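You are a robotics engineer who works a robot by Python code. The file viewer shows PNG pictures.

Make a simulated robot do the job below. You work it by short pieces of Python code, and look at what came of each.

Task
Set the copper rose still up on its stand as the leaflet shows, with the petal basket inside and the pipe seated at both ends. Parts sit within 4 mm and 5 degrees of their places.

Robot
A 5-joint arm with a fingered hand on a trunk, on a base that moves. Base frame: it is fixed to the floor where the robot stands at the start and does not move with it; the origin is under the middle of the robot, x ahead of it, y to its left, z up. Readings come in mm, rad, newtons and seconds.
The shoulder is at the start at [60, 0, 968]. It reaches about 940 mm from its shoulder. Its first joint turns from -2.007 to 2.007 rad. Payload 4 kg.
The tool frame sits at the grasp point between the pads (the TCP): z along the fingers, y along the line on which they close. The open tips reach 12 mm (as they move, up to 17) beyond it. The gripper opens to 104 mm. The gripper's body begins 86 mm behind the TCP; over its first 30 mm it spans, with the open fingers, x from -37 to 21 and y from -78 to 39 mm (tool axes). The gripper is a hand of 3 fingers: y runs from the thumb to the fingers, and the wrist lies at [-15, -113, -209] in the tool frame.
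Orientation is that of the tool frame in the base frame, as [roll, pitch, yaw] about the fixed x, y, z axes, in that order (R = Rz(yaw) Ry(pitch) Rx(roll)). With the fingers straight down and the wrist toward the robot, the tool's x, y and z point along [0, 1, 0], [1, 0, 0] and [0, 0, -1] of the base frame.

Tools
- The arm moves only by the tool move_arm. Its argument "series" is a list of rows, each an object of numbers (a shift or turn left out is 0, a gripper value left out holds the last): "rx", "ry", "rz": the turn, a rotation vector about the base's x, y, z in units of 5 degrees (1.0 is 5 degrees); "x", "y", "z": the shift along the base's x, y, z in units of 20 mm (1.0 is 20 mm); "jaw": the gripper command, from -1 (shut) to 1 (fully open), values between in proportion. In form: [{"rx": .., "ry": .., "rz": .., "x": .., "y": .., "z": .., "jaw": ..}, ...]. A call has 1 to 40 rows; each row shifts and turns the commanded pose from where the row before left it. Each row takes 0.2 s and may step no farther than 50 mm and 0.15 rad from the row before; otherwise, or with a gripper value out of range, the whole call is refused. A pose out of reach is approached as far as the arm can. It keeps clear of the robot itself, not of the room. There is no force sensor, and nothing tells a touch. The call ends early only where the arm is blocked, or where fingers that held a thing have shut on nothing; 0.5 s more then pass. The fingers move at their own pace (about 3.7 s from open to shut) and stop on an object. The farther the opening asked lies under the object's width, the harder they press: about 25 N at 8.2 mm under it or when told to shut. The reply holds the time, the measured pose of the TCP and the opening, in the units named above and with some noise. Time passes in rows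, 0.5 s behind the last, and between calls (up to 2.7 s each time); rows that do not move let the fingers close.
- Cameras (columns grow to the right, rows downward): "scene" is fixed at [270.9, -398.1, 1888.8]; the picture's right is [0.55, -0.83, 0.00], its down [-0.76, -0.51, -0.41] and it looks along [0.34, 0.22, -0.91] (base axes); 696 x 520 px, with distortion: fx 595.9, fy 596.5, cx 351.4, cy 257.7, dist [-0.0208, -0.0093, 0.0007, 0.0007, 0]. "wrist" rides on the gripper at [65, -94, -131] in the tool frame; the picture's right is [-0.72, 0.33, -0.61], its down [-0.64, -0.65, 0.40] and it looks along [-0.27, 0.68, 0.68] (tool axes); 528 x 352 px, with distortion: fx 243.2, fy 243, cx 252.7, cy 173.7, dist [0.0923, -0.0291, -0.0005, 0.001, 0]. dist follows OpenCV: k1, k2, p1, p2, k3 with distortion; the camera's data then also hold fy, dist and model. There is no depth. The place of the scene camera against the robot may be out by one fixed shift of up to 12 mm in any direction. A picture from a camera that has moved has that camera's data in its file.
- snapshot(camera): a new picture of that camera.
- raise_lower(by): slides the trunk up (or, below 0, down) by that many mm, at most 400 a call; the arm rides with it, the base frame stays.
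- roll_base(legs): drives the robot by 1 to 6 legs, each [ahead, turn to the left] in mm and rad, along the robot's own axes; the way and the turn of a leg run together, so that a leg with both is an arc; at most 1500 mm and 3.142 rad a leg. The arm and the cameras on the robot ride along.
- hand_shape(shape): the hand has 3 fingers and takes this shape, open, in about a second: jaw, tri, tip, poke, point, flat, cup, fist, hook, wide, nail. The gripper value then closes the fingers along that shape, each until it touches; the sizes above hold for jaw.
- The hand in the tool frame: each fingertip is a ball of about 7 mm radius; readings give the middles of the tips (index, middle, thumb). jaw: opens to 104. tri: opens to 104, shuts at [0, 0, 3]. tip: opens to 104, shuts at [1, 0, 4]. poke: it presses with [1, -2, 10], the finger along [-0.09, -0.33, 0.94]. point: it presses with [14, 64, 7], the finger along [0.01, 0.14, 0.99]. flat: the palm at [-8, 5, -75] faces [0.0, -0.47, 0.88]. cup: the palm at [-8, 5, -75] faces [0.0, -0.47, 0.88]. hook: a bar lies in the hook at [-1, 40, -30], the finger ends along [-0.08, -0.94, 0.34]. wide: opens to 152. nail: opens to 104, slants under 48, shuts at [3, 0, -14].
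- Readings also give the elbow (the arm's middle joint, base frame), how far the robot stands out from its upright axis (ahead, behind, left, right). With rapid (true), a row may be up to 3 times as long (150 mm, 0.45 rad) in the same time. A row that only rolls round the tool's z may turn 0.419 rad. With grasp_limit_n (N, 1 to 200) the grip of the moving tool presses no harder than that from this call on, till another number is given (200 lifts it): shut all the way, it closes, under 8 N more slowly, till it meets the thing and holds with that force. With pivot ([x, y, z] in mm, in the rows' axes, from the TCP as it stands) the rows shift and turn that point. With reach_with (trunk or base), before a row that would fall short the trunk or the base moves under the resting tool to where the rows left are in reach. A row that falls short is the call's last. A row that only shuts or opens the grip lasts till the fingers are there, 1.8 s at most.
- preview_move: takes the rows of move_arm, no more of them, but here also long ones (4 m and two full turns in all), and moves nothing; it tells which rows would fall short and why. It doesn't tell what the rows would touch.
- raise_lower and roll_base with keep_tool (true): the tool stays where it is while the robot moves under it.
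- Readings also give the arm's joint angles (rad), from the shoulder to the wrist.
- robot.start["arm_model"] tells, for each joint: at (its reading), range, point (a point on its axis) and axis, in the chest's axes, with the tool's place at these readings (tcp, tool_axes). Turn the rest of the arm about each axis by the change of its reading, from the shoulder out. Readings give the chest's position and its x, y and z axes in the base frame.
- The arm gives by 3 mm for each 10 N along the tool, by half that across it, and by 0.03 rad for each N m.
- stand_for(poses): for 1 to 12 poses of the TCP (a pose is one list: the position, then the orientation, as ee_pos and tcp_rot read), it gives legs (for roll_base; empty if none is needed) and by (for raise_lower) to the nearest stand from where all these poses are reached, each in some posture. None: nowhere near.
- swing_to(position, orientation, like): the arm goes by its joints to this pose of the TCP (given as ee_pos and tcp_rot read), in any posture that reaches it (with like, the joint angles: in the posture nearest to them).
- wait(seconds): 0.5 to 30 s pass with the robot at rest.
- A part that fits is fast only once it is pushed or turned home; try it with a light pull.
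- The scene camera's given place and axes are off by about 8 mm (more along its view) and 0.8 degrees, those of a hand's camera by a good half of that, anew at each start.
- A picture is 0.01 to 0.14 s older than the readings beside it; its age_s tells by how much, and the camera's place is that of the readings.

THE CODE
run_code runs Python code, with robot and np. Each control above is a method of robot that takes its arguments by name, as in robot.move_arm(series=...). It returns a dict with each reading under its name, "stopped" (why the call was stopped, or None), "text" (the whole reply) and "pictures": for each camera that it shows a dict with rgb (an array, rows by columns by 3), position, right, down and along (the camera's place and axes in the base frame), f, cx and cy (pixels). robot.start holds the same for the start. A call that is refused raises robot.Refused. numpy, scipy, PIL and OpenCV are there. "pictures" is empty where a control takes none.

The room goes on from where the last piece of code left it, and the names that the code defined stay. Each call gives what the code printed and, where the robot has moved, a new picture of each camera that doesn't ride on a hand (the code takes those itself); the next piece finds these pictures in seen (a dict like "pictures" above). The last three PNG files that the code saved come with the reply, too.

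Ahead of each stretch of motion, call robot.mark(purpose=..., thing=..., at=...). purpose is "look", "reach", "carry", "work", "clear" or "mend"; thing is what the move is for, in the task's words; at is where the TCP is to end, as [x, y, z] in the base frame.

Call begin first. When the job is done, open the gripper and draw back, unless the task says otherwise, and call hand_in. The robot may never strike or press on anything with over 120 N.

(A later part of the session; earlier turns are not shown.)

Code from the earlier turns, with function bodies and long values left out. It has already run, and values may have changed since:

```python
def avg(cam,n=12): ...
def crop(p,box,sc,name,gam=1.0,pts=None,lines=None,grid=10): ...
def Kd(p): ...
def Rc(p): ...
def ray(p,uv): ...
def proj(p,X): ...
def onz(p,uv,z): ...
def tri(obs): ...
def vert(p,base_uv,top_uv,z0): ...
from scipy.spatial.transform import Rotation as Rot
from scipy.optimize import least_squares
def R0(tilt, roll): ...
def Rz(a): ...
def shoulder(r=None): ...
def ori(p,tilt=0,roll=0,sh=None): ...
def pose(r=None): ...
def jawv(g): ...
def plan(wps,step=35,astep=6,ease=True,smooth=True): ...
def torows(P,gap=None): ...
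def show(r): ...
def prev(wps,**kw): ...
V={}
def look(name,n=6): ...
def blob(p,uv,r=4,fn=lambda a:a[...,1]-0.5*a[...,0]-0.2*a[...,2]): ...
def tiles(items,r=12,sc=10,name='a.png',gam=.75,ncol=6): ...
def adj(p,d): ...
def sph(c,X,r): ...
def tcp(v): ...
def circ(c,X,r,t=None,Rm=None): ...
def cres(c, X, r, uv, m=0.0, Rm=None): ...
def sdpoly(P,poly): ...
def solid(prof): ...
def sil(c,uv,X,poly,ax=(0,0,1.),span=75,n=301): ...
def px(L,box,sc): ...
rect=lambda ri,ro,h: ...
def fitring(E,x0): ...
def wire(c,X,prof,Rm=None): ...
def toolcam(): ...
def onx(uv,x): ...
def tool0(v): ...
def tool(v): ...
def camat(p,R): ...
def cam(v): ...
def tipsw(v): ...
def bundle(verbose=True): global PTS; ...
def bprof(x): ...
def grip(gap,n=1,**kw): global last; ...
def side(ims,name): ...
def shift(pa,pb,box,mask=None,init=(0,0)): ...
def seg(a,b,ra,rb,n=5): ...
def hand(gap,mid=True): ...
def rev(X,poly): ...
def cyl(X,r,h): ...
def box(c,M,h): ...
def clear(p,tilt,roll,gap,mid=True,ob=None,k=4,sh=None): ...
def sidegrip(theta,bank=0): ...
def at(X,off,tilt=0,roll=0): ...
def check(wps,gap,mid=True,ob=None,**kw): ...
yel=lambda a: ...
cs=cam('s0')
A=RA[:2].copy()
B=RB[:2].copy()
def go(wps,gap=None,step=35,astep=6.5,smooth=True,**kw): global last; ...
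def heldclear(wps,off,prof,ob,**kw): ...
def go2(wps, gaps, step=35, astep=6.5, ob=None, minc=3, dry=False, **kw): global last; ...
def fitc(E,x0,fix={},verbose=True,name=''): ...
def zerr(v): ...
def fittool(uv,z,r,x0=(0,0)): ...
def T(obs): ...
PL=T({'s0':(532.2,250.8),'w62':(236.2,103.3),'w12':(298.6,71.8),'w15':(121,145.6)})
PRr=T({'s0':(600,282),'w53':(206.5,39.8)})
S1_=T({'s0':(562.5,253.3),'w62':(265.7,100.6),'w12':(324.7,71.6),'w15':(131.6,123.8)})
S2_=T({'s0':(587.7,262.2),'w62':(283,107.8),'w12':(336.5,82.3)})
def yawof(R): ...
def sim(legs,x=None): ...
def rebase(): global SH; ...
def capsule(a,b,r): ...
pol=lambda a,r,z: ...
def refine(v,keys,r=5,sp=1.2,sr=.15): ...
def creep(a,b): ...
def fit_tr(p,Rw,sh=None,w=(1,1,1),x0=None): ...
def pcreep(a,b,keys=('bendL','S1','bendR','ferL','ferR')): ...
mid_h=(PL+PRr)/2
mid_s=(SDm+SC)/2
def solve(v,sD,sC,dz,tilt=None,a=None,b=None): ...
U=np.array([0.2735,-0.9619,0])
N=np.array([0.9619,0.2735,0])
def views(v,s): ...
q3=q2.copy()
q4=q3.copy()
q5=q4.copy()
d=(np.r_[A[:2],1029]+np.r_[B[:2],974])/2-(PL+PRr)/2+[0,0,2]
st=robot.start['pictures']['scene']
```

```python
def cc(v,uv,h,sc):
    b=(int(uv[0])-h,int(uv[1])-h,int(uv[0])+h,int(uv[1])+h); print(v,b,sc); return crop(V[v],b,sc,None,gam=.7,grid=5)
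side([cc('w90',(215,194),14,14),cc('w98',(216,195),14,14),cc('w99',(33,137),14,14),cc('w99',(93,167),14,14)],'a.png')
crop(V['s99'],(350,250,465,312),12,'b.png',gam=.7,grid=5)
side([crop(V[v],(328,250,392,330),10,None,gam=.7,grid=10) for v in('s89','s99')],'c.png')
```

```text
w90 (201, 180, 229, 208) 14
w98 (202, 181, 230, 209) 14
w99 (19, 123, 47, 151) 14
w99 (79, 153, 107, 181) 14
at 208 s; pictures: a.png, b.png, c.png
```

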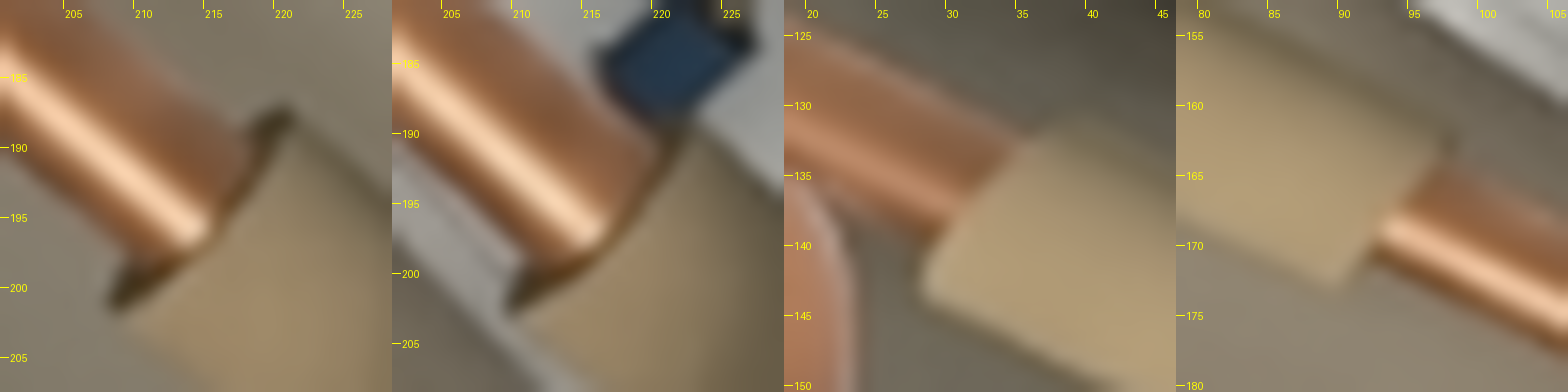

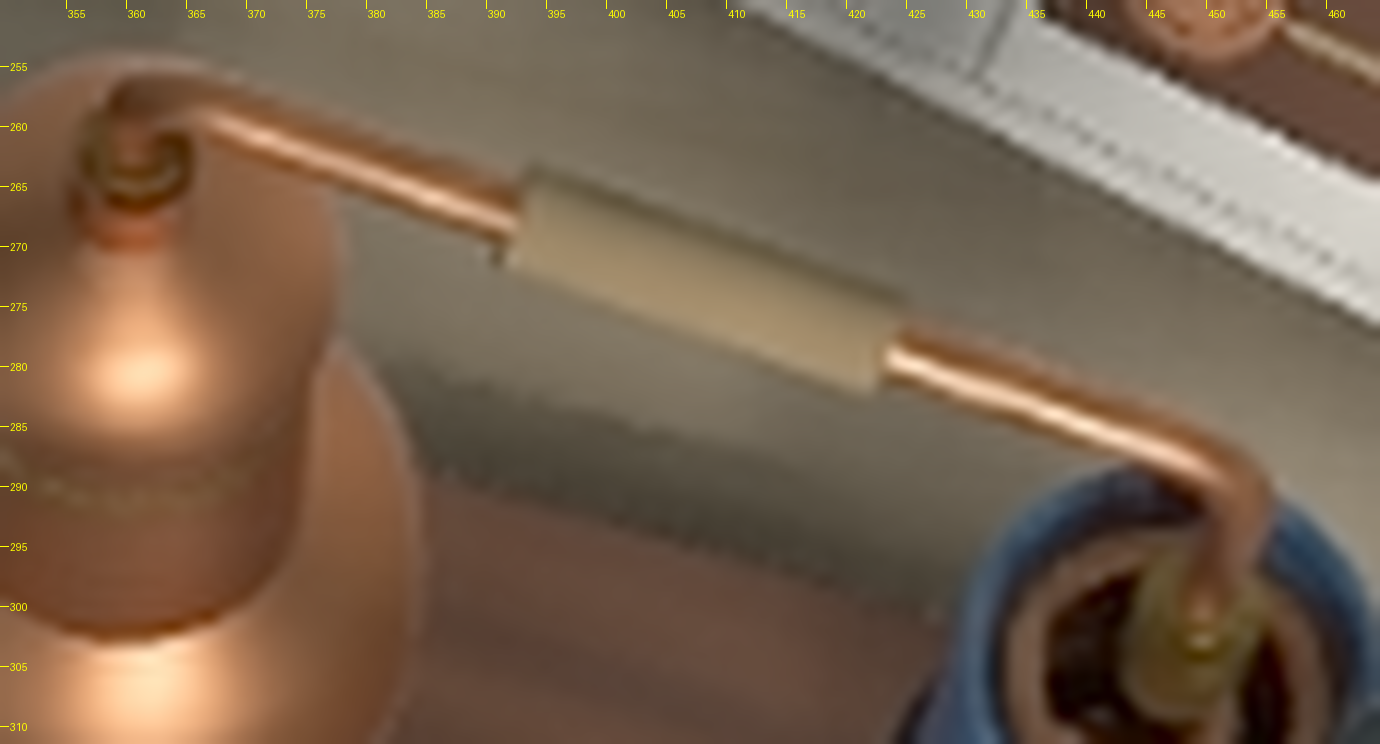

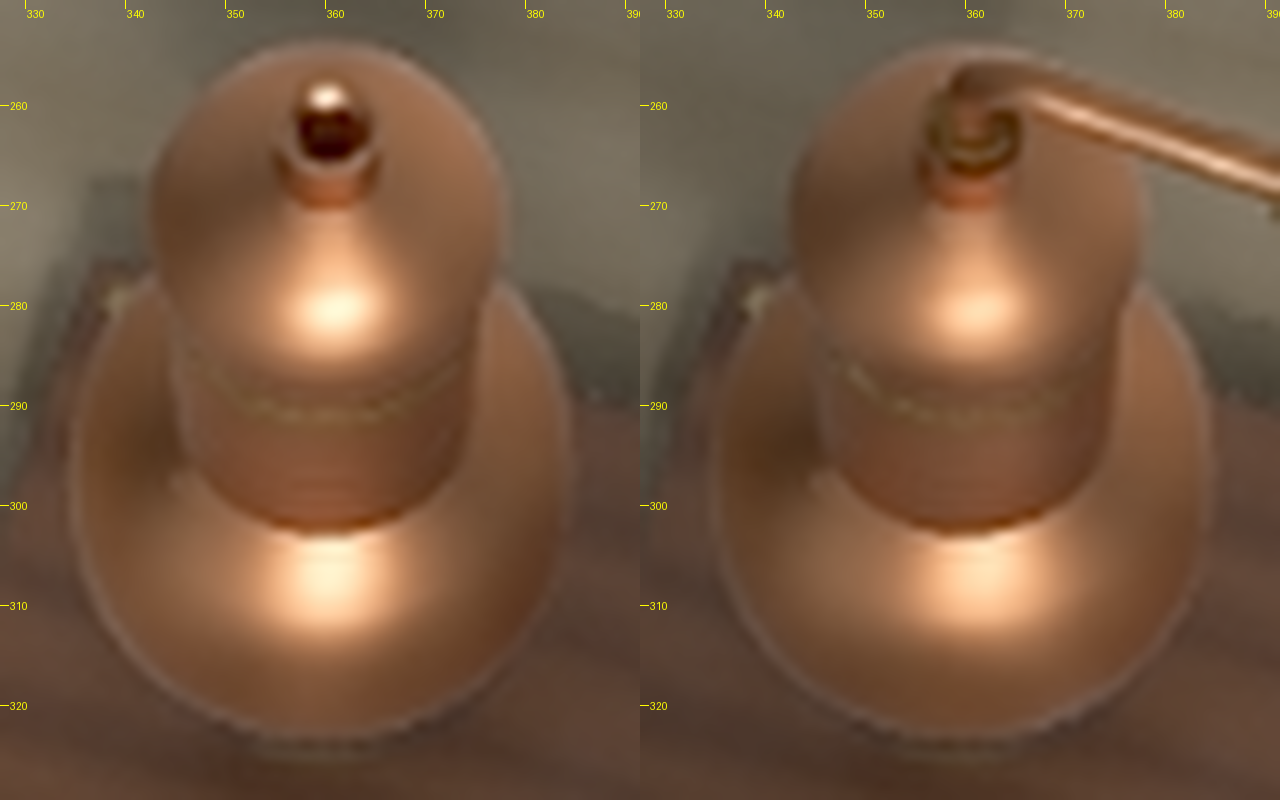

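```python
OBS_H={'s88':dict(S1=(562.1,253.0),S2=(587.6,262.6),L=(532.0,250.4),R=(600.0,282.5)),
'w89':dict(S1=(194.2,213.5),R=(246.3,290.3),L=(133.2,187.5)),
'w90':dict(S1=(214.5,194.3),L=(148.0,164.8),R=(266.3,283.3)),
'w88':dict(S1=(334.5,317.8),L=(308.3,285.0))}
OBS_F={'w98':dict(S1=(216.2,195.7),L=(150.7,163.2),R=(267.3,283.2)),
'w99':dict(S1=(33.2,137.0),S2=(94.4,167.6),R=(135.9,208.8)),
's99':dict(S1=(392.25,267.6),S2=(423.5,278.5),L=(360.9,262.6),R=(449.75,299.9))}
vs=list(OBS_H)+list(OBS_F)
def getc(v): return cs if v[0]=='s' else cam(v)
CC={v:getc(v) for v in vs}
M0=np.c_[U,N,[0,0,1]]
def model(x): return dict(L=np.array([-75,0,27.5]),R=np.array([75,0,-27.5]),S1=np.array([x[0],0,x[1]]),S2=np.array([x[2],0,x[3]]))
def f(x):
    m=model(x); r=[]
    for O,o in((OBS_H,4),(OBS_F,10)):
        Rm=M0@Rot.from_rotvec(np.radians(x[o+3:o+6])).as_matrix()
        for v in O:
            dv=x[16+3*vs.index(v):19+3*vs.index(v)]
            for k,uv in O[v].items(): r+=list((proj(CC[v],x[o:o+3]+Rm@m[k]+dv)-uv)/.35)
    return np.r_[r,x[16:]/1.2,x[7]/1.0,x[8]/.3]
x0=np.r_[-23,47,27,40,mid_h,0,0,0,mid_s,0,0,0,np.zeros(3*len(vs))]
s=least_squares(f,x0,diff_step=None); sd=np.sqrt(np.diag(np.linalg.inv(s.jac.T@s.jac)))
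print('model',s.x[:4],'holder',s.x[4:10],'final',s.x[10:16],'sd',sd[10:16],'rms',np.sqrt(np.mean(s.fun**2)))
Rm=M0@Rot.from_rotvec(np.radians(s.x[13:16])).as_matrix(); nom=np.r_[(A[:2]+B[:2])/2,s.x[12]]
for k,m in model(s.x).items(): print(k,s.x[10:13]+Rm@m,'off nominal (U,N,z)',M0.T@(s.x[10:13]+Rm@m-nom-M0@m))
```

```text
model [-24.56  46.67  25.48  39.23] holder [ 869.84 -504.82  833.05    0.72    0.07   -0.28] final [ 607.88 -282.43 1006.18    4.83   -0.19   -1.18] sd [0.82 0.74 1.17 0.6  0.34 0.31] rms 0.5423451278229879
L [ 586.6  -210.41 1033.4 ] off nominal (U,N,z) [-1.29 -1.91 -0.28]
R [ 629.15 -354.46  978.96] off nominal (U,N,z) [-1.1  -0.39  0.28]
S1 [ 597.82 -259.56 1052.62] off nominal (U,N,z) [-1.38 -4.57 -0.22]
S2 [ 611.12 -307.83 1045.34] off nominal (U,N,z) [-1.36 -4.98 -0.08]
at 208 s; pictures: none, as the robot has not moved
```

```python
from scipy.ndimage import map_coordinates, gaussian_filter1d
xs=s.x.copy()
def pose_of(x,o): return x[o:o+3],M0@Rot.from_rotvec(np.radians(x[o+3:o+6])).as_matrix()
def runz(x,u): return x[1]+(u-x[0])*(x[3]-x[1])/(x[2]-x[0])
def sil(c,P0,P1,r):
    d=(P1-P0)/np.linalg.norm(P1-P0); o=[]
    for sg in(1,-1):
        L=[]
        for t in np.linspace(0,1,12):
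            P=P0+(P1-P0)*t; n=np.cross(d,P-c['position']); n/=np.linalg.norm(n); L.append(proj(c,P+sg*r*n))
        o.append(L)
    return o
def overlay(v,x,o,dv=np.zeros(3)):
    t,Rm=pose_of(x,o); W=lambda a:t+Rm@np.array(a,float)+dv; c=CC[v]
    return sil(c,W([-66,0,runz(x,-66)]),W([x[0],0,x[1]]),4)+sil(c,W([x[0],0,x[1]]),W([x[2],0,x[3]]),6.5)+sil(c,W([x[2],0,x[3]]),W([66,0,runz(x,66)]),4)+sil(c,W([75,0,22]),W([75,0,-27]),4)+[circ(c,W([75,0,-27.5]),6.5),circ(c,W([-75,0,27.5]),6.5)]
dvv=lambda v,x:x[16+3*vs.index(v):19+3*vs.index(v)]
crop(V['w99'],(0,105,170,245),8,'a.png',gam=.7,grid=10,lines=overlay('w99',xs,10,dvv('w99',xs)))
crop(V['s99'],(350,250,465,312),12,'b.png',gam=.7,grid=5,lines=overlay('s99',xs,10,dvv('s99',xs)))
side([crop(V['w98'],(130,135,310,305),4,None,gam=.7,grid=10,lines=overlay('w98',xs,10,dvv('w98',xs))),crop(V['w90'],(130,135,310,305),4,None,gam=.7,grid=10,lines=overlay('w90',xs,4,dvv('w90',xs)))],'c.png')
print(xs[16:].reshape(-1,3),vs)
for v in('w90','w91','w93','w97','w98'): print(v,np.degrees(tool(v)[1][2,1]))
```

```text
[[-0.03 -0.58  0.25]
 [-0.28 -0.03  0.18]
 [ 0.3   0.91 -0.37]
 [ 0.01 -0.3  -0.06]
 [-0.51  0.06 -0.76]
 [ 0.25  0.6   0.64]
 [ 0.26 -0.66  0.12]] ['s88', 'w89', 'w90', 'w88', 'w98', 'w99', 's99']
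w90 -0.23274089124720412
w91 -0.22716484318570404
w93 -0.22347481572019914
w97 -0.40995806646726557
w98 -0.5355990904730378
at 208 s; pictures: a.png, b.png, c.png
```

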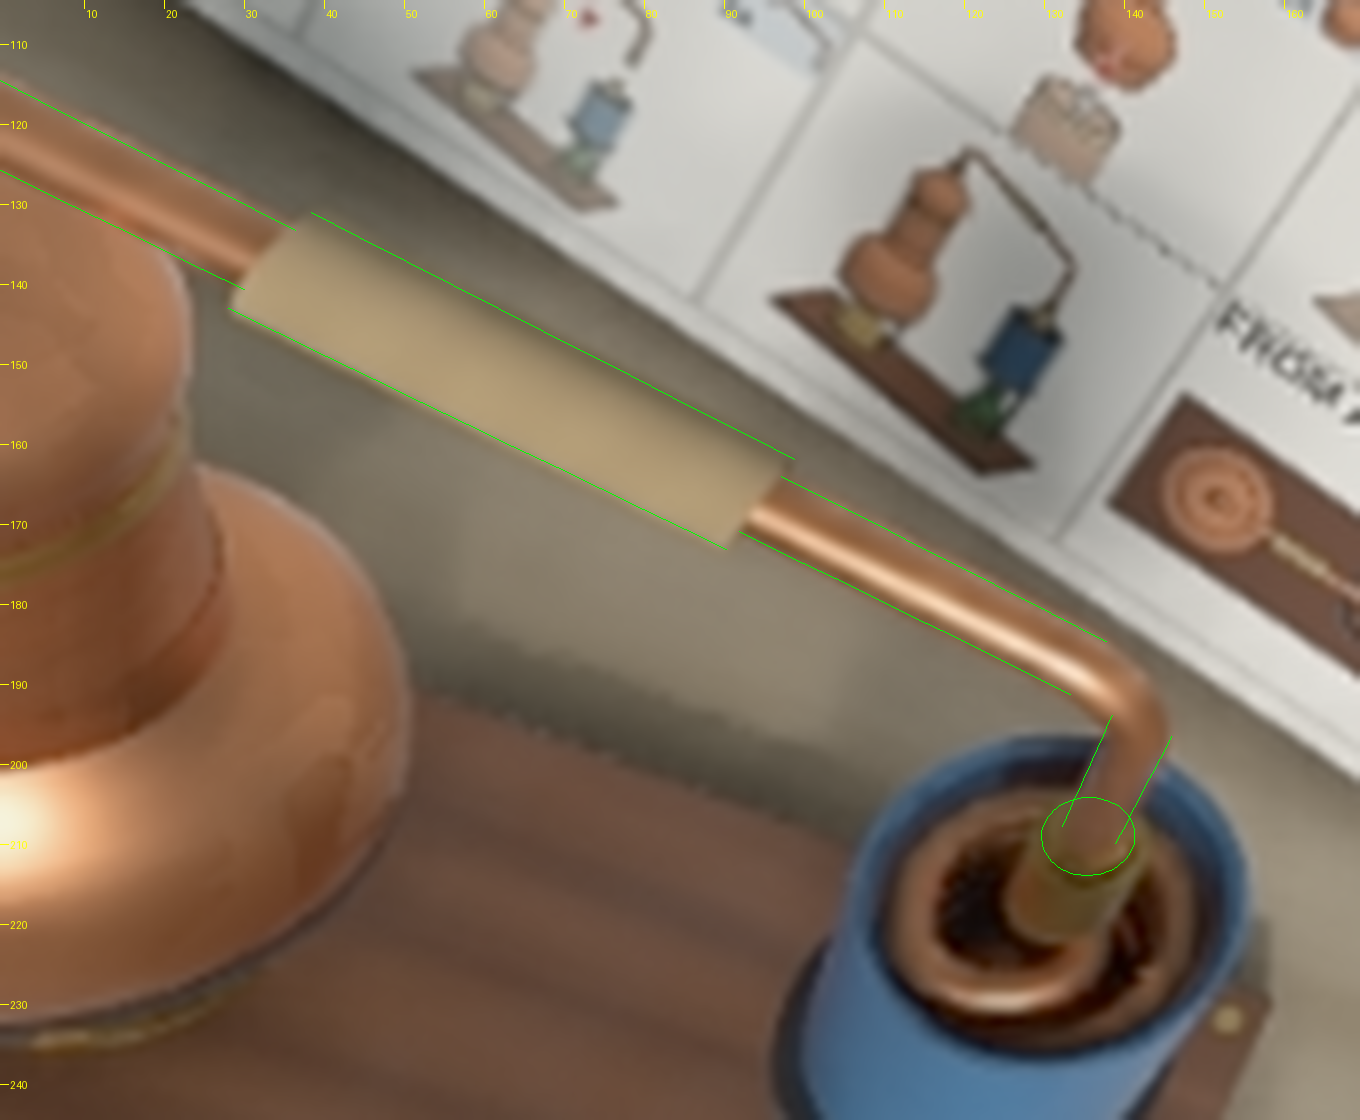

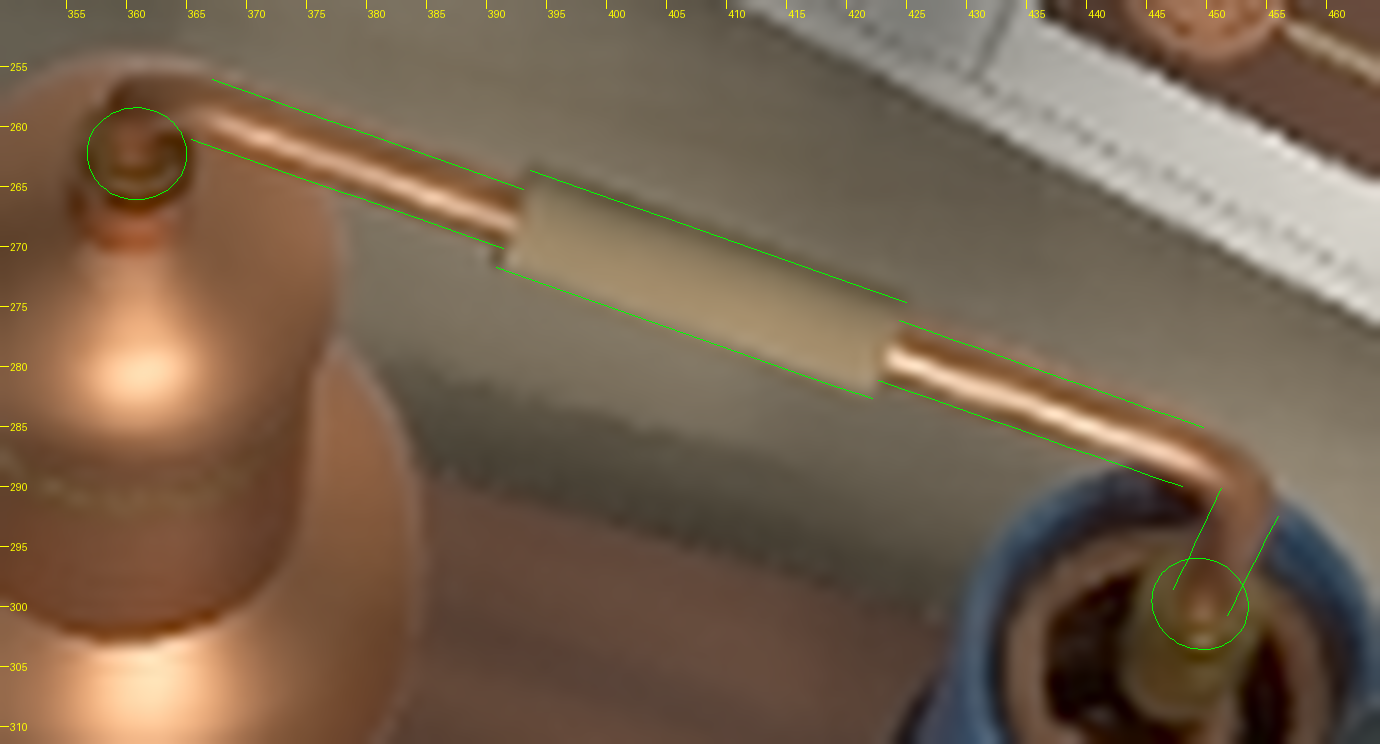

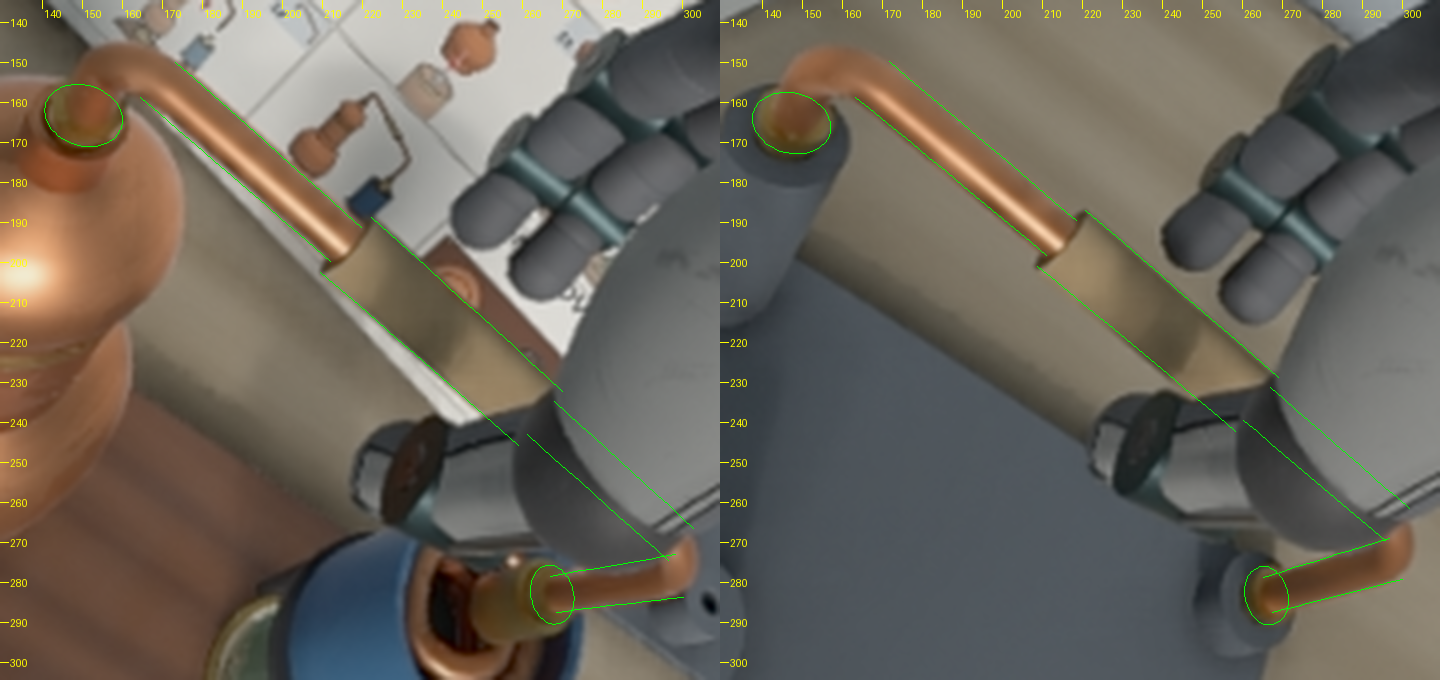

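```python
ims=[]
for v in('w90','w91','w92','w94','w95','w96','w97','w98'):
    a=V[v]['rgbf']; ch=(a[...,0]-a[...,1])/(a[...,0]+a[...,1]+1e-6)
    ys=[];us=range(277,292)
    for u in us:
        col=ch[268:292,u]; w=np.clip((col-.075)/.06,0,1); ys.append((w*np.arange(268,292)).sum()/w.sum())
    k=np.polyfit(list(us),ys,1); c=cam(v)
    r1=ray(c,np.array([277,np.polyval(k,277)]));r2=ray(c,np.array([291,np.polyval(k,291)])); n=np.cross(r1,r2); n/=np.linalg.norm(n)
    print(v,'slope %.3f'%k[0],'y@291 %.2f'%np.polyval(k,291),'y@277 %.2f'%np.polyval(k,277),'lean(N) deg %.1f'%np.degrees(-n[2]/(n@N)),n@U,n@N)
    ims.append(crop(V[v],(254,262,308,296),7,None,gam=.7,grid=10))
side(ims[:4],'a.png'); side(ims[4:],'b.png')
```

```text
w90 slope -0.265 y@291 276.88 y@277 280.58 lean(N) deg -1.4 0.6353706459841684 -0.7720268424659066
w91 slope -0.335 y@291 277.62 y@277 282.31 lean(N) deg 1.5 0.6673044230638876 -0.744552894875158
w92 slope -0.373 y@291 276.96 y@277 282.18 lean(N) deg 2.9 0.6843754632363886 -0.7282191027838522
w94 slope -0.368 y@291 277.11 y@277 282.26 lean(N) deg 3.8 0.695588662754823 -0.7168747173090124
w95 slope -0.322 y@291 277.54 y@277 282.05 lean(N) deg 1.9 0.6765163188055371 -0.7360394979740984
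w96 slope -0.314 y@291 277.21 y@277 281.61 lean(N) deg 1.5 0.6730993995444378 -0.7393390479601196
w97 slope -0.297 y@291 277.29 y@277 281.45 lean(N) deg 0.7 0.663728817864304 -0.7479510811502245
w98 slope -0.084 y@291 280.99 y@277 282.17 lean(N) deg -6.7 0.5461839652283431 -0.8319692538962138
at 208 s; pictures: a.png, b.png
```

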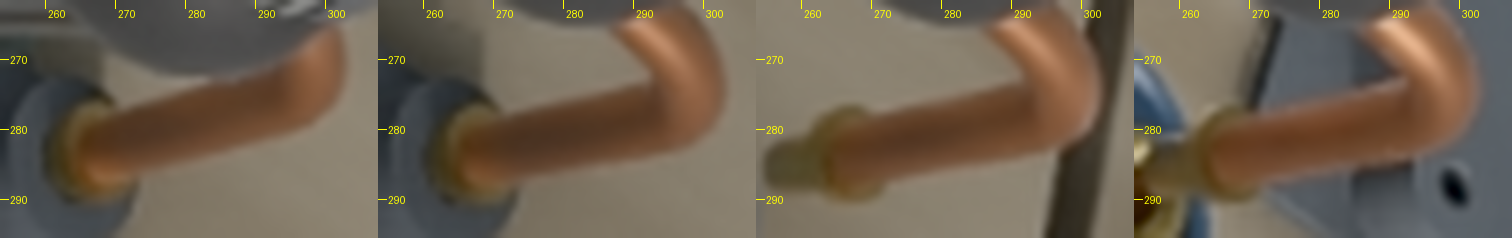

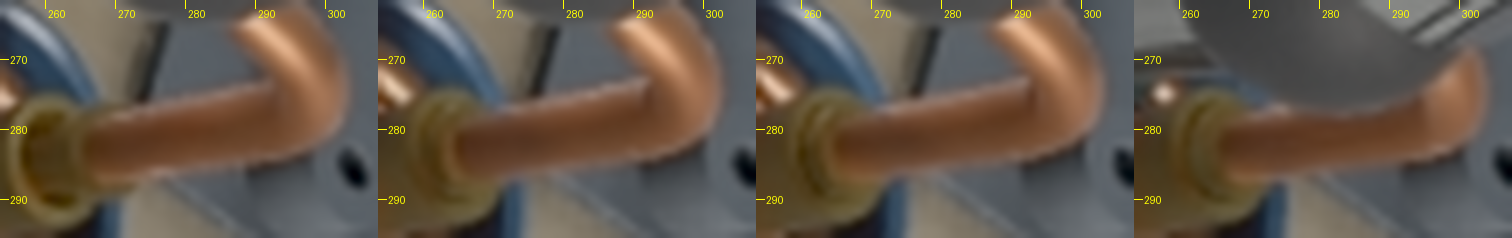

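```python
def leglean(v,u0=276,u1=293,y0=None,verbose=True):
    a=V[v]['rgbf']; ch=(a[...,0]-a[...,2])
    ys=[];us=np.arange(u0,u1)
    for u in us:
        yy=np.arange(279,292,.05) if y0 is None else np.arange(y0,y0+13,.05); col=map_coordinates(ch,[yy,0*yy+u],order=3); bg=col[-20:].mean(); hi=col.max(); th=(bg+hi)/2
        ys.append(yy[np.where(col>th)[0][-1]])
    k=np.polyfit(us,ys,1); c=cam(v); p,R=tool(v)
    # ferrule from tool-frame guess, tangent plane must be 4 mm from the axis and parallel to it
    r1=ray(c,np.array([u0,np.polyval(k,u0)]));r2=ray(c,np.array([u1,np.polyval(k,u1)])); n=np.cross(r1,r2); n/=np.linalg.norm(n)
    print(v,'slope %.3f'%k[0],'y@276 %.2f y@293 %.2f'%(np.polyval(k,276),np.polyval(k,293)),'res %.2f'%np.std(ys-np.polyval(k,us)),'lean(N) deg %.1f'%np.degrees(-n[2]/(n@N)))
for v in('w90','w91','w92','w94','w95','w96','w97','w98'): leglean(v)
def runedge(v,us,yc,h=6):
    a=V[v]['rgbf']; ch=(a[...,0]-a[...,2]); o=[]
    for u in us:
        y=int(round(yc(u))); yy=np.arange(y-h,y+h+1); col=ch[yy,u]; w=np.clip(col-np.r_[col[:2],col[-2:]].mean(),0,None); w=np.clip(w/ w.max()*2,0,1); w[w<.2]=0; o.append((w*yy).sum()/w.sum())
    return np.polyfit(us,o,1)
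for v in('s95','s96','s97','s99'):
    k=runedge(v,np.arange(379,389),lambda u:263.5+(u-380)*.33); print(v,np.polyval(k,384),k[0])
```

```text
w90 slope -0.302 y@276 286.34 y@293 281.21 res 0.07 lean(N) deg 1.0
w91 slope -0.199 y@276 287.46 y@293 284.07 res 0.05 lean(N) deg -2.5
w92 slope -0.197 y@276 287.13 y@293 283.78 res 0.05 lean(N) deg -2.7
w94 slope -0.136 y@276 286.77 y@293 284.47 res 0.10 lean(N) deg -4.1
w95 slope -0.081 y@276 286.08 y@293 284.71 res 0.13 lean(N) deg -6.2
w96 slope -0.072 y@276 285.57 y@293 284.35 res 0.22 lean(N) deg -6.6
w97 slope -0.067 y@276 285.41 y@293 284.27 res 0.28 lean(N) deg -6.8
w98 slope -0.098 y@276 286.23 y@293 284.56 res 0.31 lean(N) deg -5.5
s95 262.794202061414 0.3349425445320074
s96 264.6417998888809 0.3585485987521323
s97 264.63575588174444 0.32545893959026956
s99 264.56942263336833 0.35594625260602647
at 208 s; pictures: none, as the robot has not moved
```

```python
pN=np.array(q5[:3])+[0,0,0]
robot.mark(purpose='mend',thing='pipe',at=[float(x) for x in pN+15.5*N])
a_=pN+4*N
go([[606,-330,1125],[*(a_+[0,0,35])],[*a_]],gap=40,step=24)
look('w100',10); V['s100']=avg('scene',12); print(zerr('w100'))
def rl(v): 
    k=runedge(v,np.arange(379,389),lambda u:263.0+(u-380)*.33); return round(float(np.polyval(k,384)),2)
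print(rl('s99'),rl('s100'),'hand vs w98 (U,N,z)',M0.T@(tool('w100')[0]-tool('w98')[0]))
crop(V['w100'],(110,110,330,320),5,'b.png',gam=.7,grid=10)
```

```text
stop: None t 210.3 pos [ 611.5 -286.5 1048.7] err [ 0.77  0.72 -1.6 ] rot err deg [-0.21  0.39  0.05] gap 41.3 tips [[5.8, 26.5, 4.3], [-11.3, 27.0, 2.7], [-0.4, -28.0, 2.6]] q [-1.382, 0.499, 0.0, 1.155, 0.0, 0.843, 0.201] chest [-15.4, -552.2, 967.4] base [-15.9, -553.9, -0.926]
[-0.05  1.05 -1.25]
264.56 264.59 hand vs w98 (U,N,z) [ 0.7   3.54 -0.38]
at 210 s; pictures: scene, b.png
```

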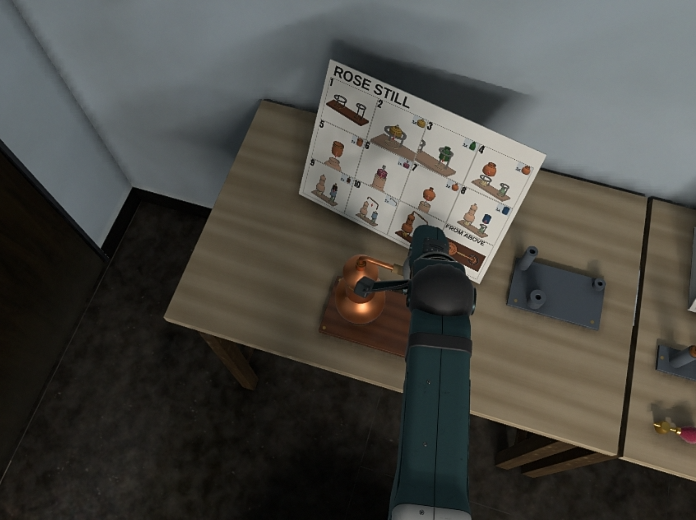

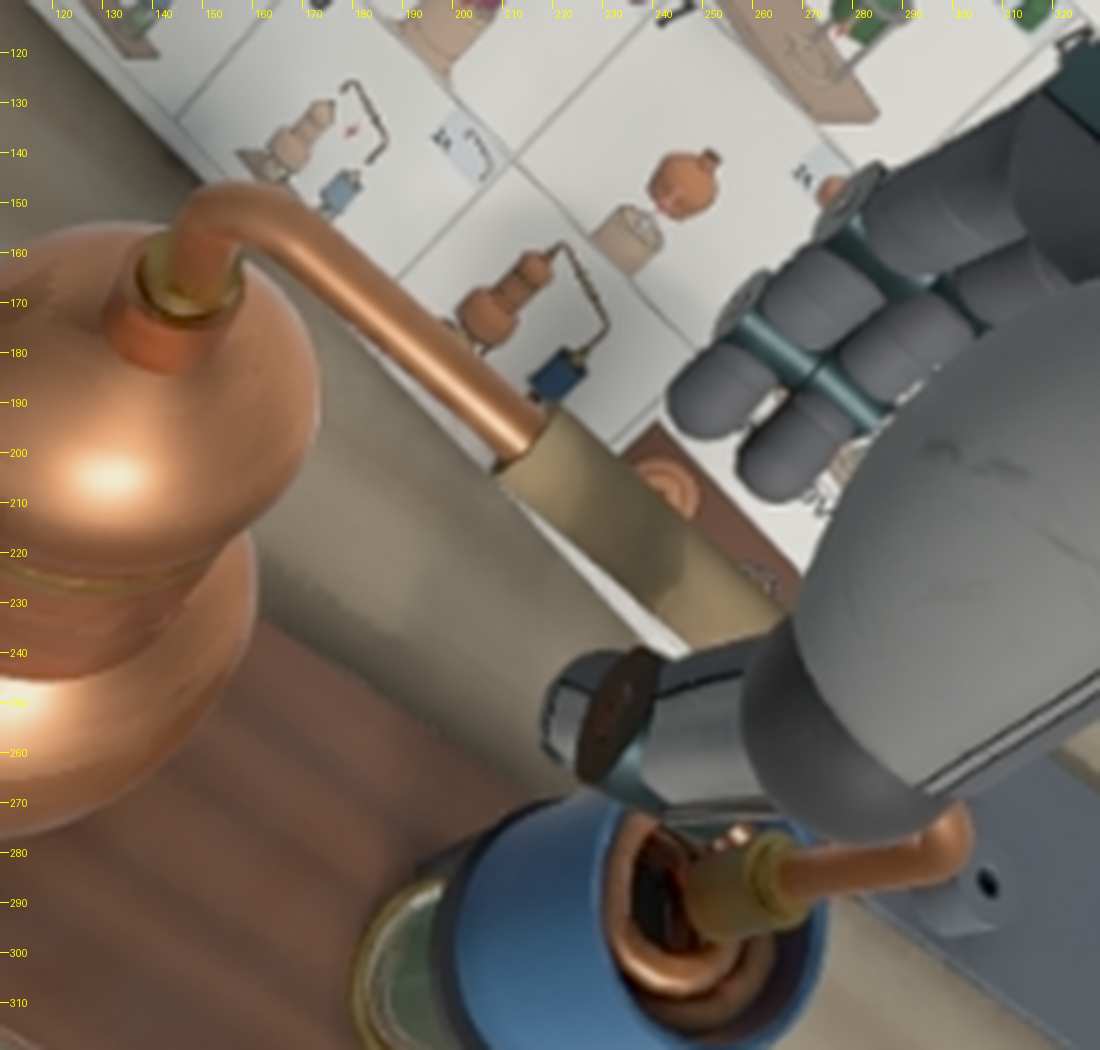

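```python
go([[*(pN+15.5*N+[0,0,.5])]],step=2.5)
look('w101',10); V['s101']=avg('scene',12); print(zerr('w101'))
def rep(n):
    print('run line',rl('s99'),rl('s%d'%n),'hand vs w98 (U,N,z)',M0.T@(tool('w%d'%n)[0]-tool('w98')[0]),'dome',shift(V['s100'],V['s%d'%n],(340,252,356,272))[0][:2],'ferrule',shift(V['s100'],V['s%d'%n],(354,261,367,270))[0][:2])
rep(101)
crop(V['w101'],(100,110,330,330),4,'b.png',gam=.7,grid=10)
side([crop(V[v],(338,245,400,285),11,None,gam=.7,grid=5) for v in('s100','s101')],'c.png')
```

```text
stop: None t 211.7 pos [ 622.6 -283.6 1049.2] err [ 0.8   0.47 -1.6 ] rot err deg [-0.37  0.34  0.1 ] gap 41.3 tips [[5.8, 26.5, 4.3], [-11.3, 27.0, 2.7], [-0.4, -28.0, 2.6]] q [-1.379, 0.543, 0.0, 1.084, 0.0, 0.871, 0.197] chest [-15.3, -552.2, 967.4] base [-15.9, -553.9, -0.926]
[ 0.72 -0.18 -1.54]
run line 264.56 262.49 hand vs w98 (U,N,z) [ 1.63 15.32 -0.07] dome [-0.03 -0.01] ferrule [-0.03 -0.38]
at 212 s; pictures: scene, b.png, c.png
```

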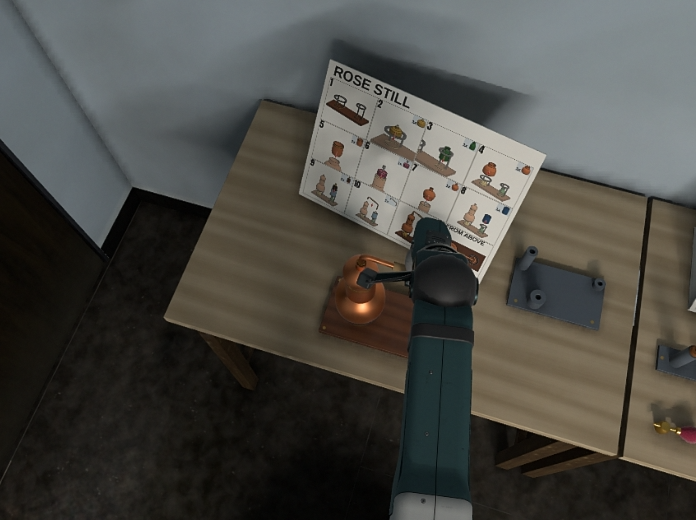

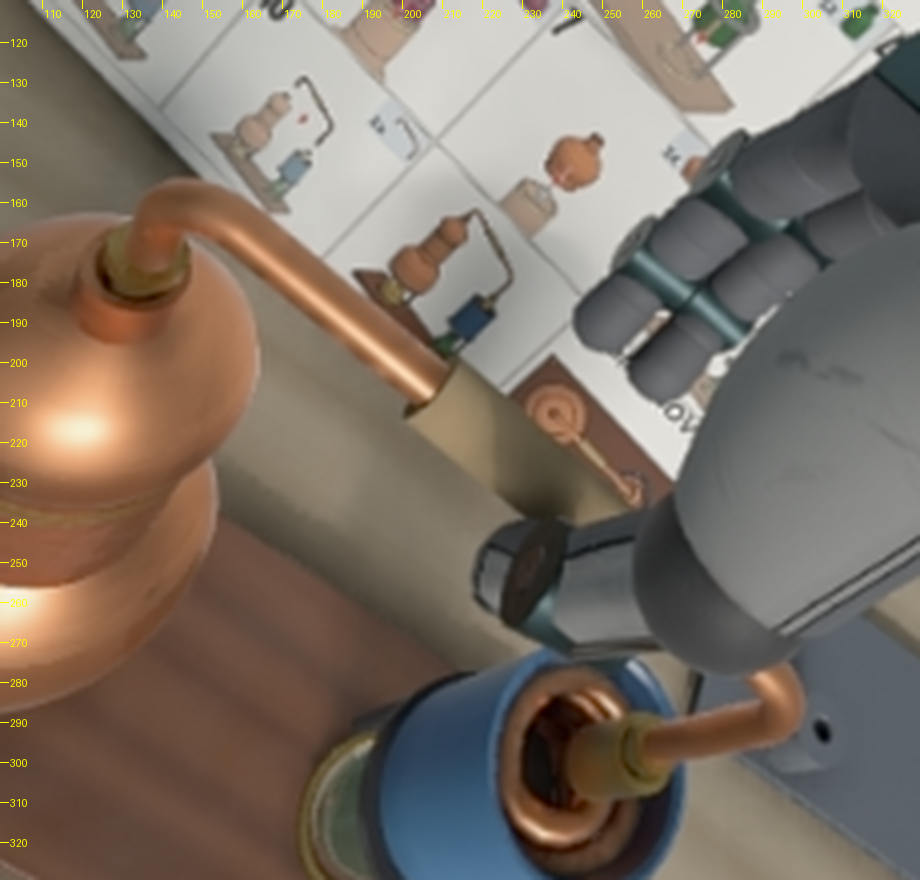

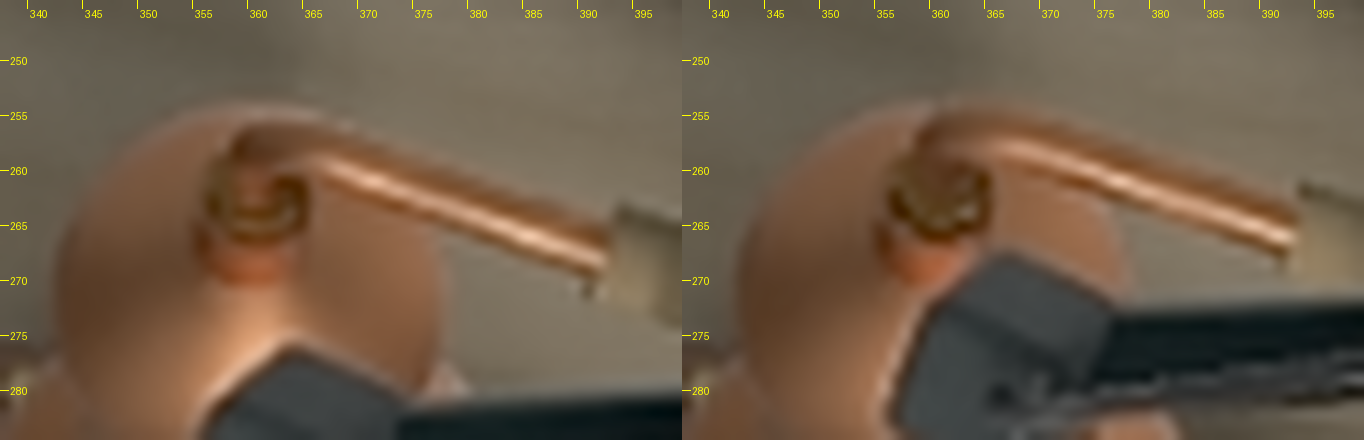

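```python
robot.mark(purpose='clear',thing='pipe',at=[600,-440,1150])
go([[*(pN+8*N+[0,0,1.5])],[*(pN+4*N+[0,0,40])]],step=7)
look('w102',10); V['s102']=avg('scene',12); rep(102)
crop(V['w102'],(90,130,320,340),4,'b.png',gam=.7,grid=10)
side([crop(V[v],(338,245,400,285),11,None,gam=.7,grid=5) for v in('s100','s102')],'c.png')
```

```text
stop: None t 213.5 pos [ 611.8 -286.3 1090.3] err [1.07 0.92 0.  ] rot err deg [-0.24  0.32  0.04] gap 41.3 tips [[5.8, 26.5, 4.3], [-11.3, 27.0, 2.7], [-0.4, -28.0, 2.6]] q [-1.382, 0.515, 0.0, 1.014, 0.0, 0.967, 0.201] chest [-15.3, -552.2, 967.4] base [-15.9, -553.9, -0.926]
run line 264.56 262.24 hand vs w98 (U,N,z) [ 1.26  3.89 40.52] dome [-0.01 -0.03] ferrule [-0.27 -1.35]
at 214 s; pictures: scene, b.png, c.png
```

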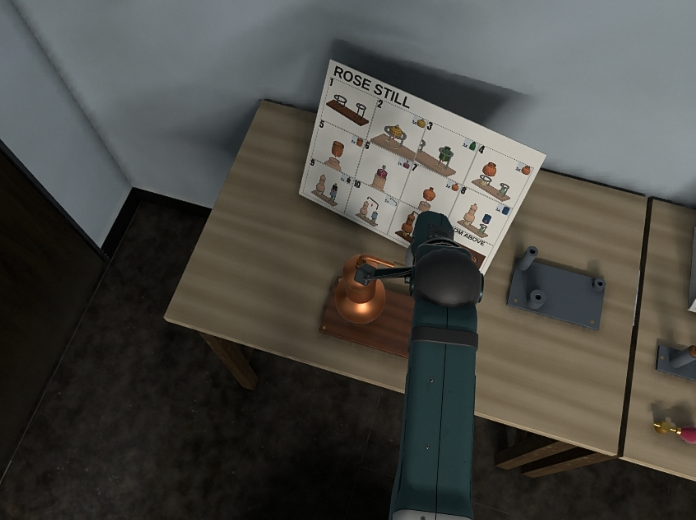

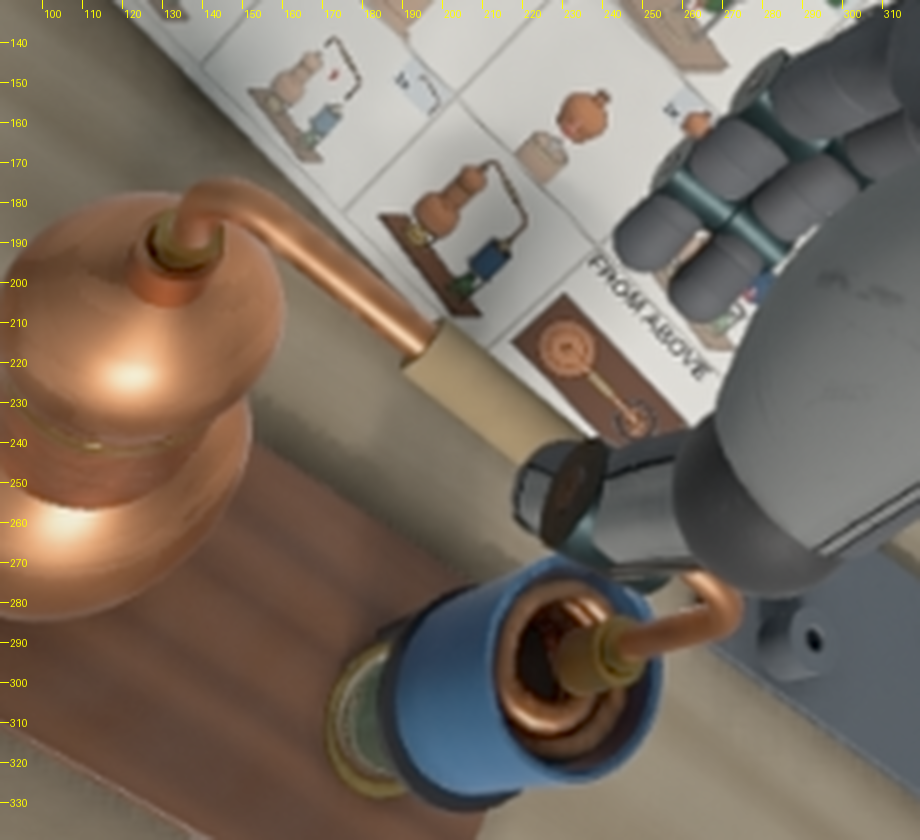

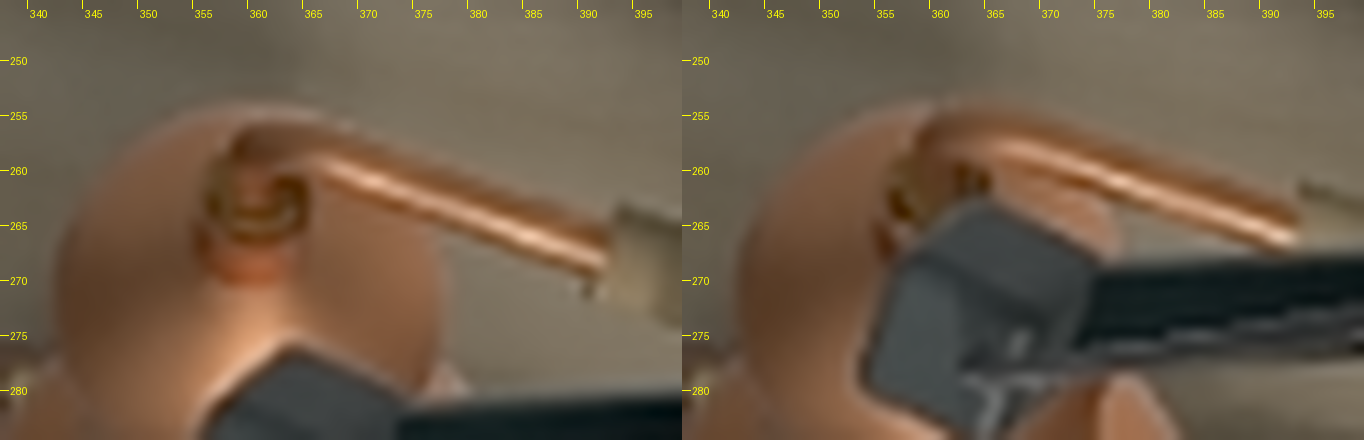

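```python
go([[608,-320,1130],[600,-440,1150]],gap=70,step=30)
look('w103',12); V['s103']=avg('scene',14); rep(103)
for nm,b in dict(tub=(420,305,436,338),flask=(419,330,450,348),board=(316,320,335,336)).items(): print(nm,shift(V['s89'],V['s103'],b)[0][:2])
d1=shift(V['s99'],V['s103'],(386,261,399,275),init=(.5,-2))[0][:2]; d2=shift(V['s99'],V['s103'],(417,272,430,286),init=(.5,-2))[0][:2]; print(d1,d2)
t,Rm=pose_of(xs,10)
for k,d in(('S1',d1),('S2',d2)):
    m=model(xs)[k]; P=t+Rm@m; uv=np.array(OBS_F['s99'][k]); mv=onz(cs,uv+d,P[2])-onz(cs,uv,P[2]); print(k,'moved',M0.T@mv,'now off nominal',M0.T@(P+mv-nom-M0@m))
crop(V['w103'],(0,90,190,300),5,'a.png',gam=.75,grid=20)
crop(V['s103'],(310,190,500,380),6,'c.png',gam=.75,grid=20)
```

```text
stop: None t 215.4 pos [ 599.3 -441.6 1150.7] err [-0.7 -1.6  0.7] rot err deg [-0.04  0.2  -0.12] gap 67.2 tips [[6.2, 42.7, 4.0], [-11.9, 41.2, 3.9], [-0.8, -42.9, 2.5]] q [-1.159, 0.291, 0.0, 1.169, 0.0, 1.031, 0.204] chest [-15.2, -552.1, 967.4] base [-15.9, -553.9, -0.926]
run line 264.56 262.53 hand vs w98 (U,N,z) [146.21 -49.6  101.09] dome [-0.02  0.  ] ferrule [ 0.  -0.3]
tub [0.01 0.09]
flask [-0.    0.08]
board [-0.06  0.15]
[ 0.62 -2.05] [ 1.  -2.5]
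S1 moved [0.   3.55 0.  ] now off nominal [-1.38 -1.02 -0.22]
S2 moved [0.45 4.43 0.  ] now off nominal [-0.91 -0.55 -0.08]
at 215 s; pictures: scene, a.png, c.png
```

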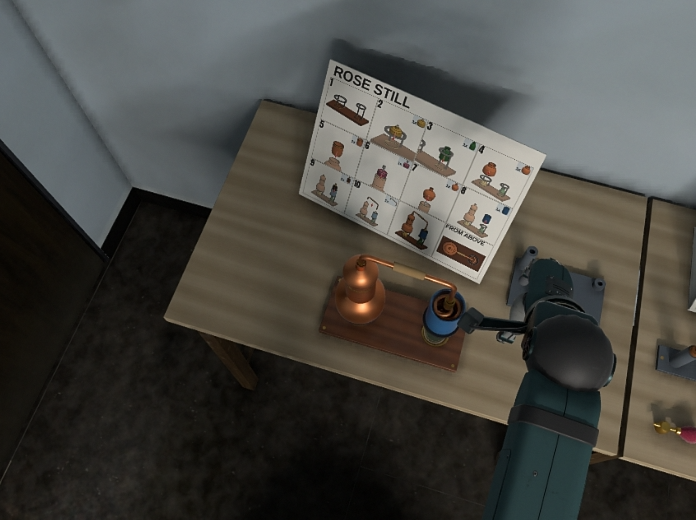

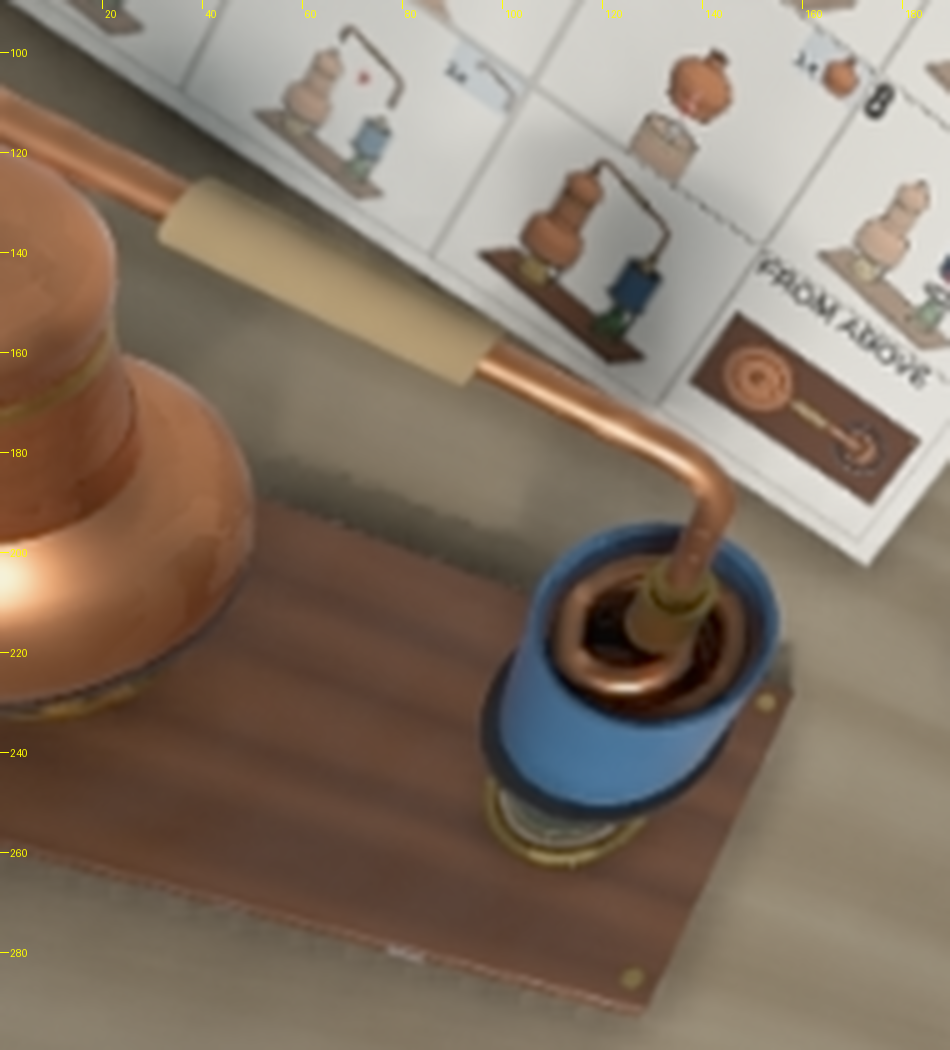

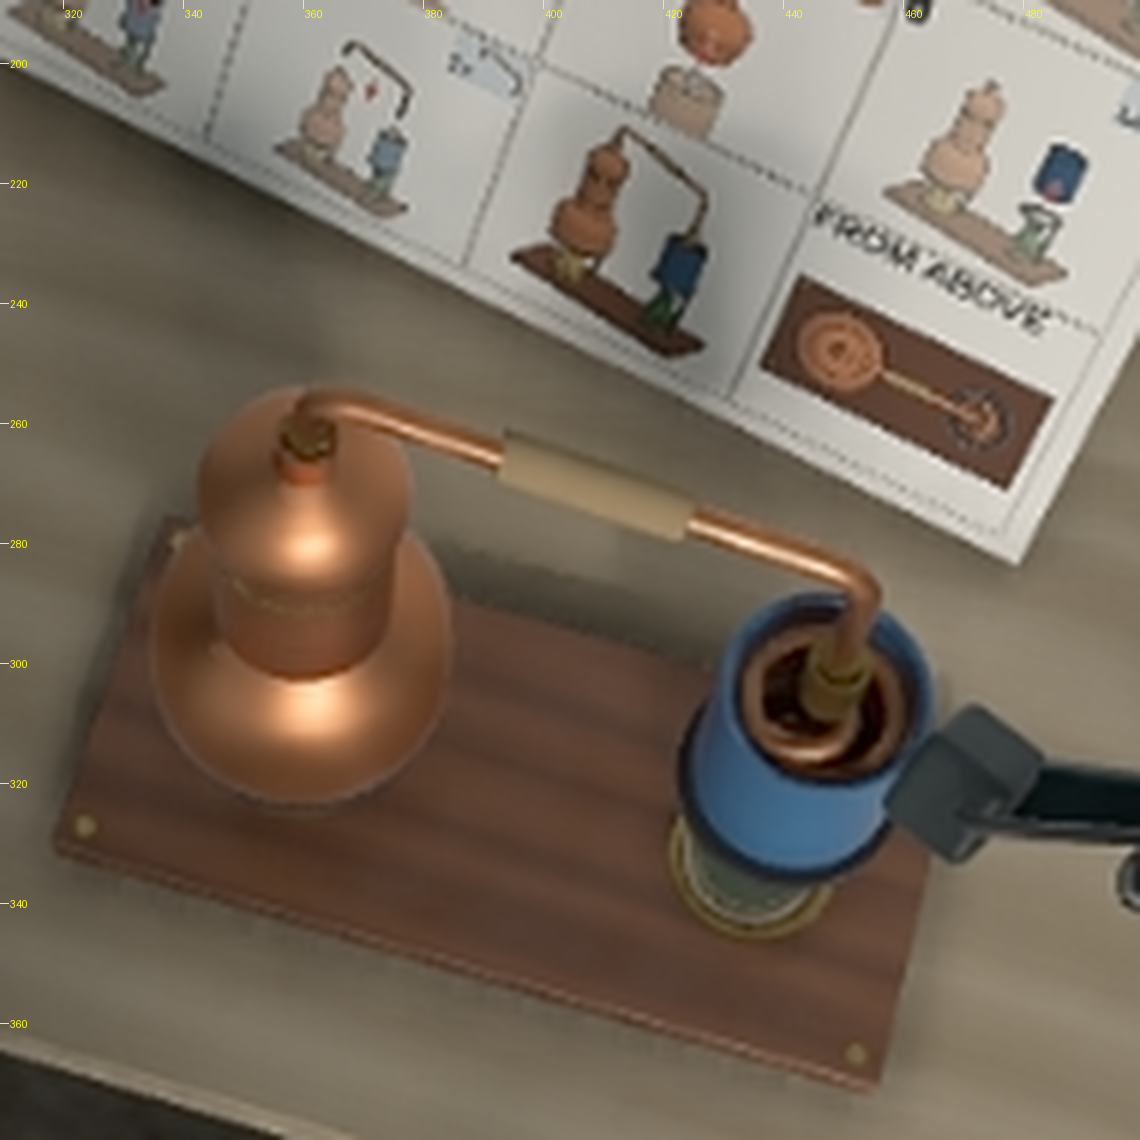

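Request:
hand_in()

```text
Handed in.
```

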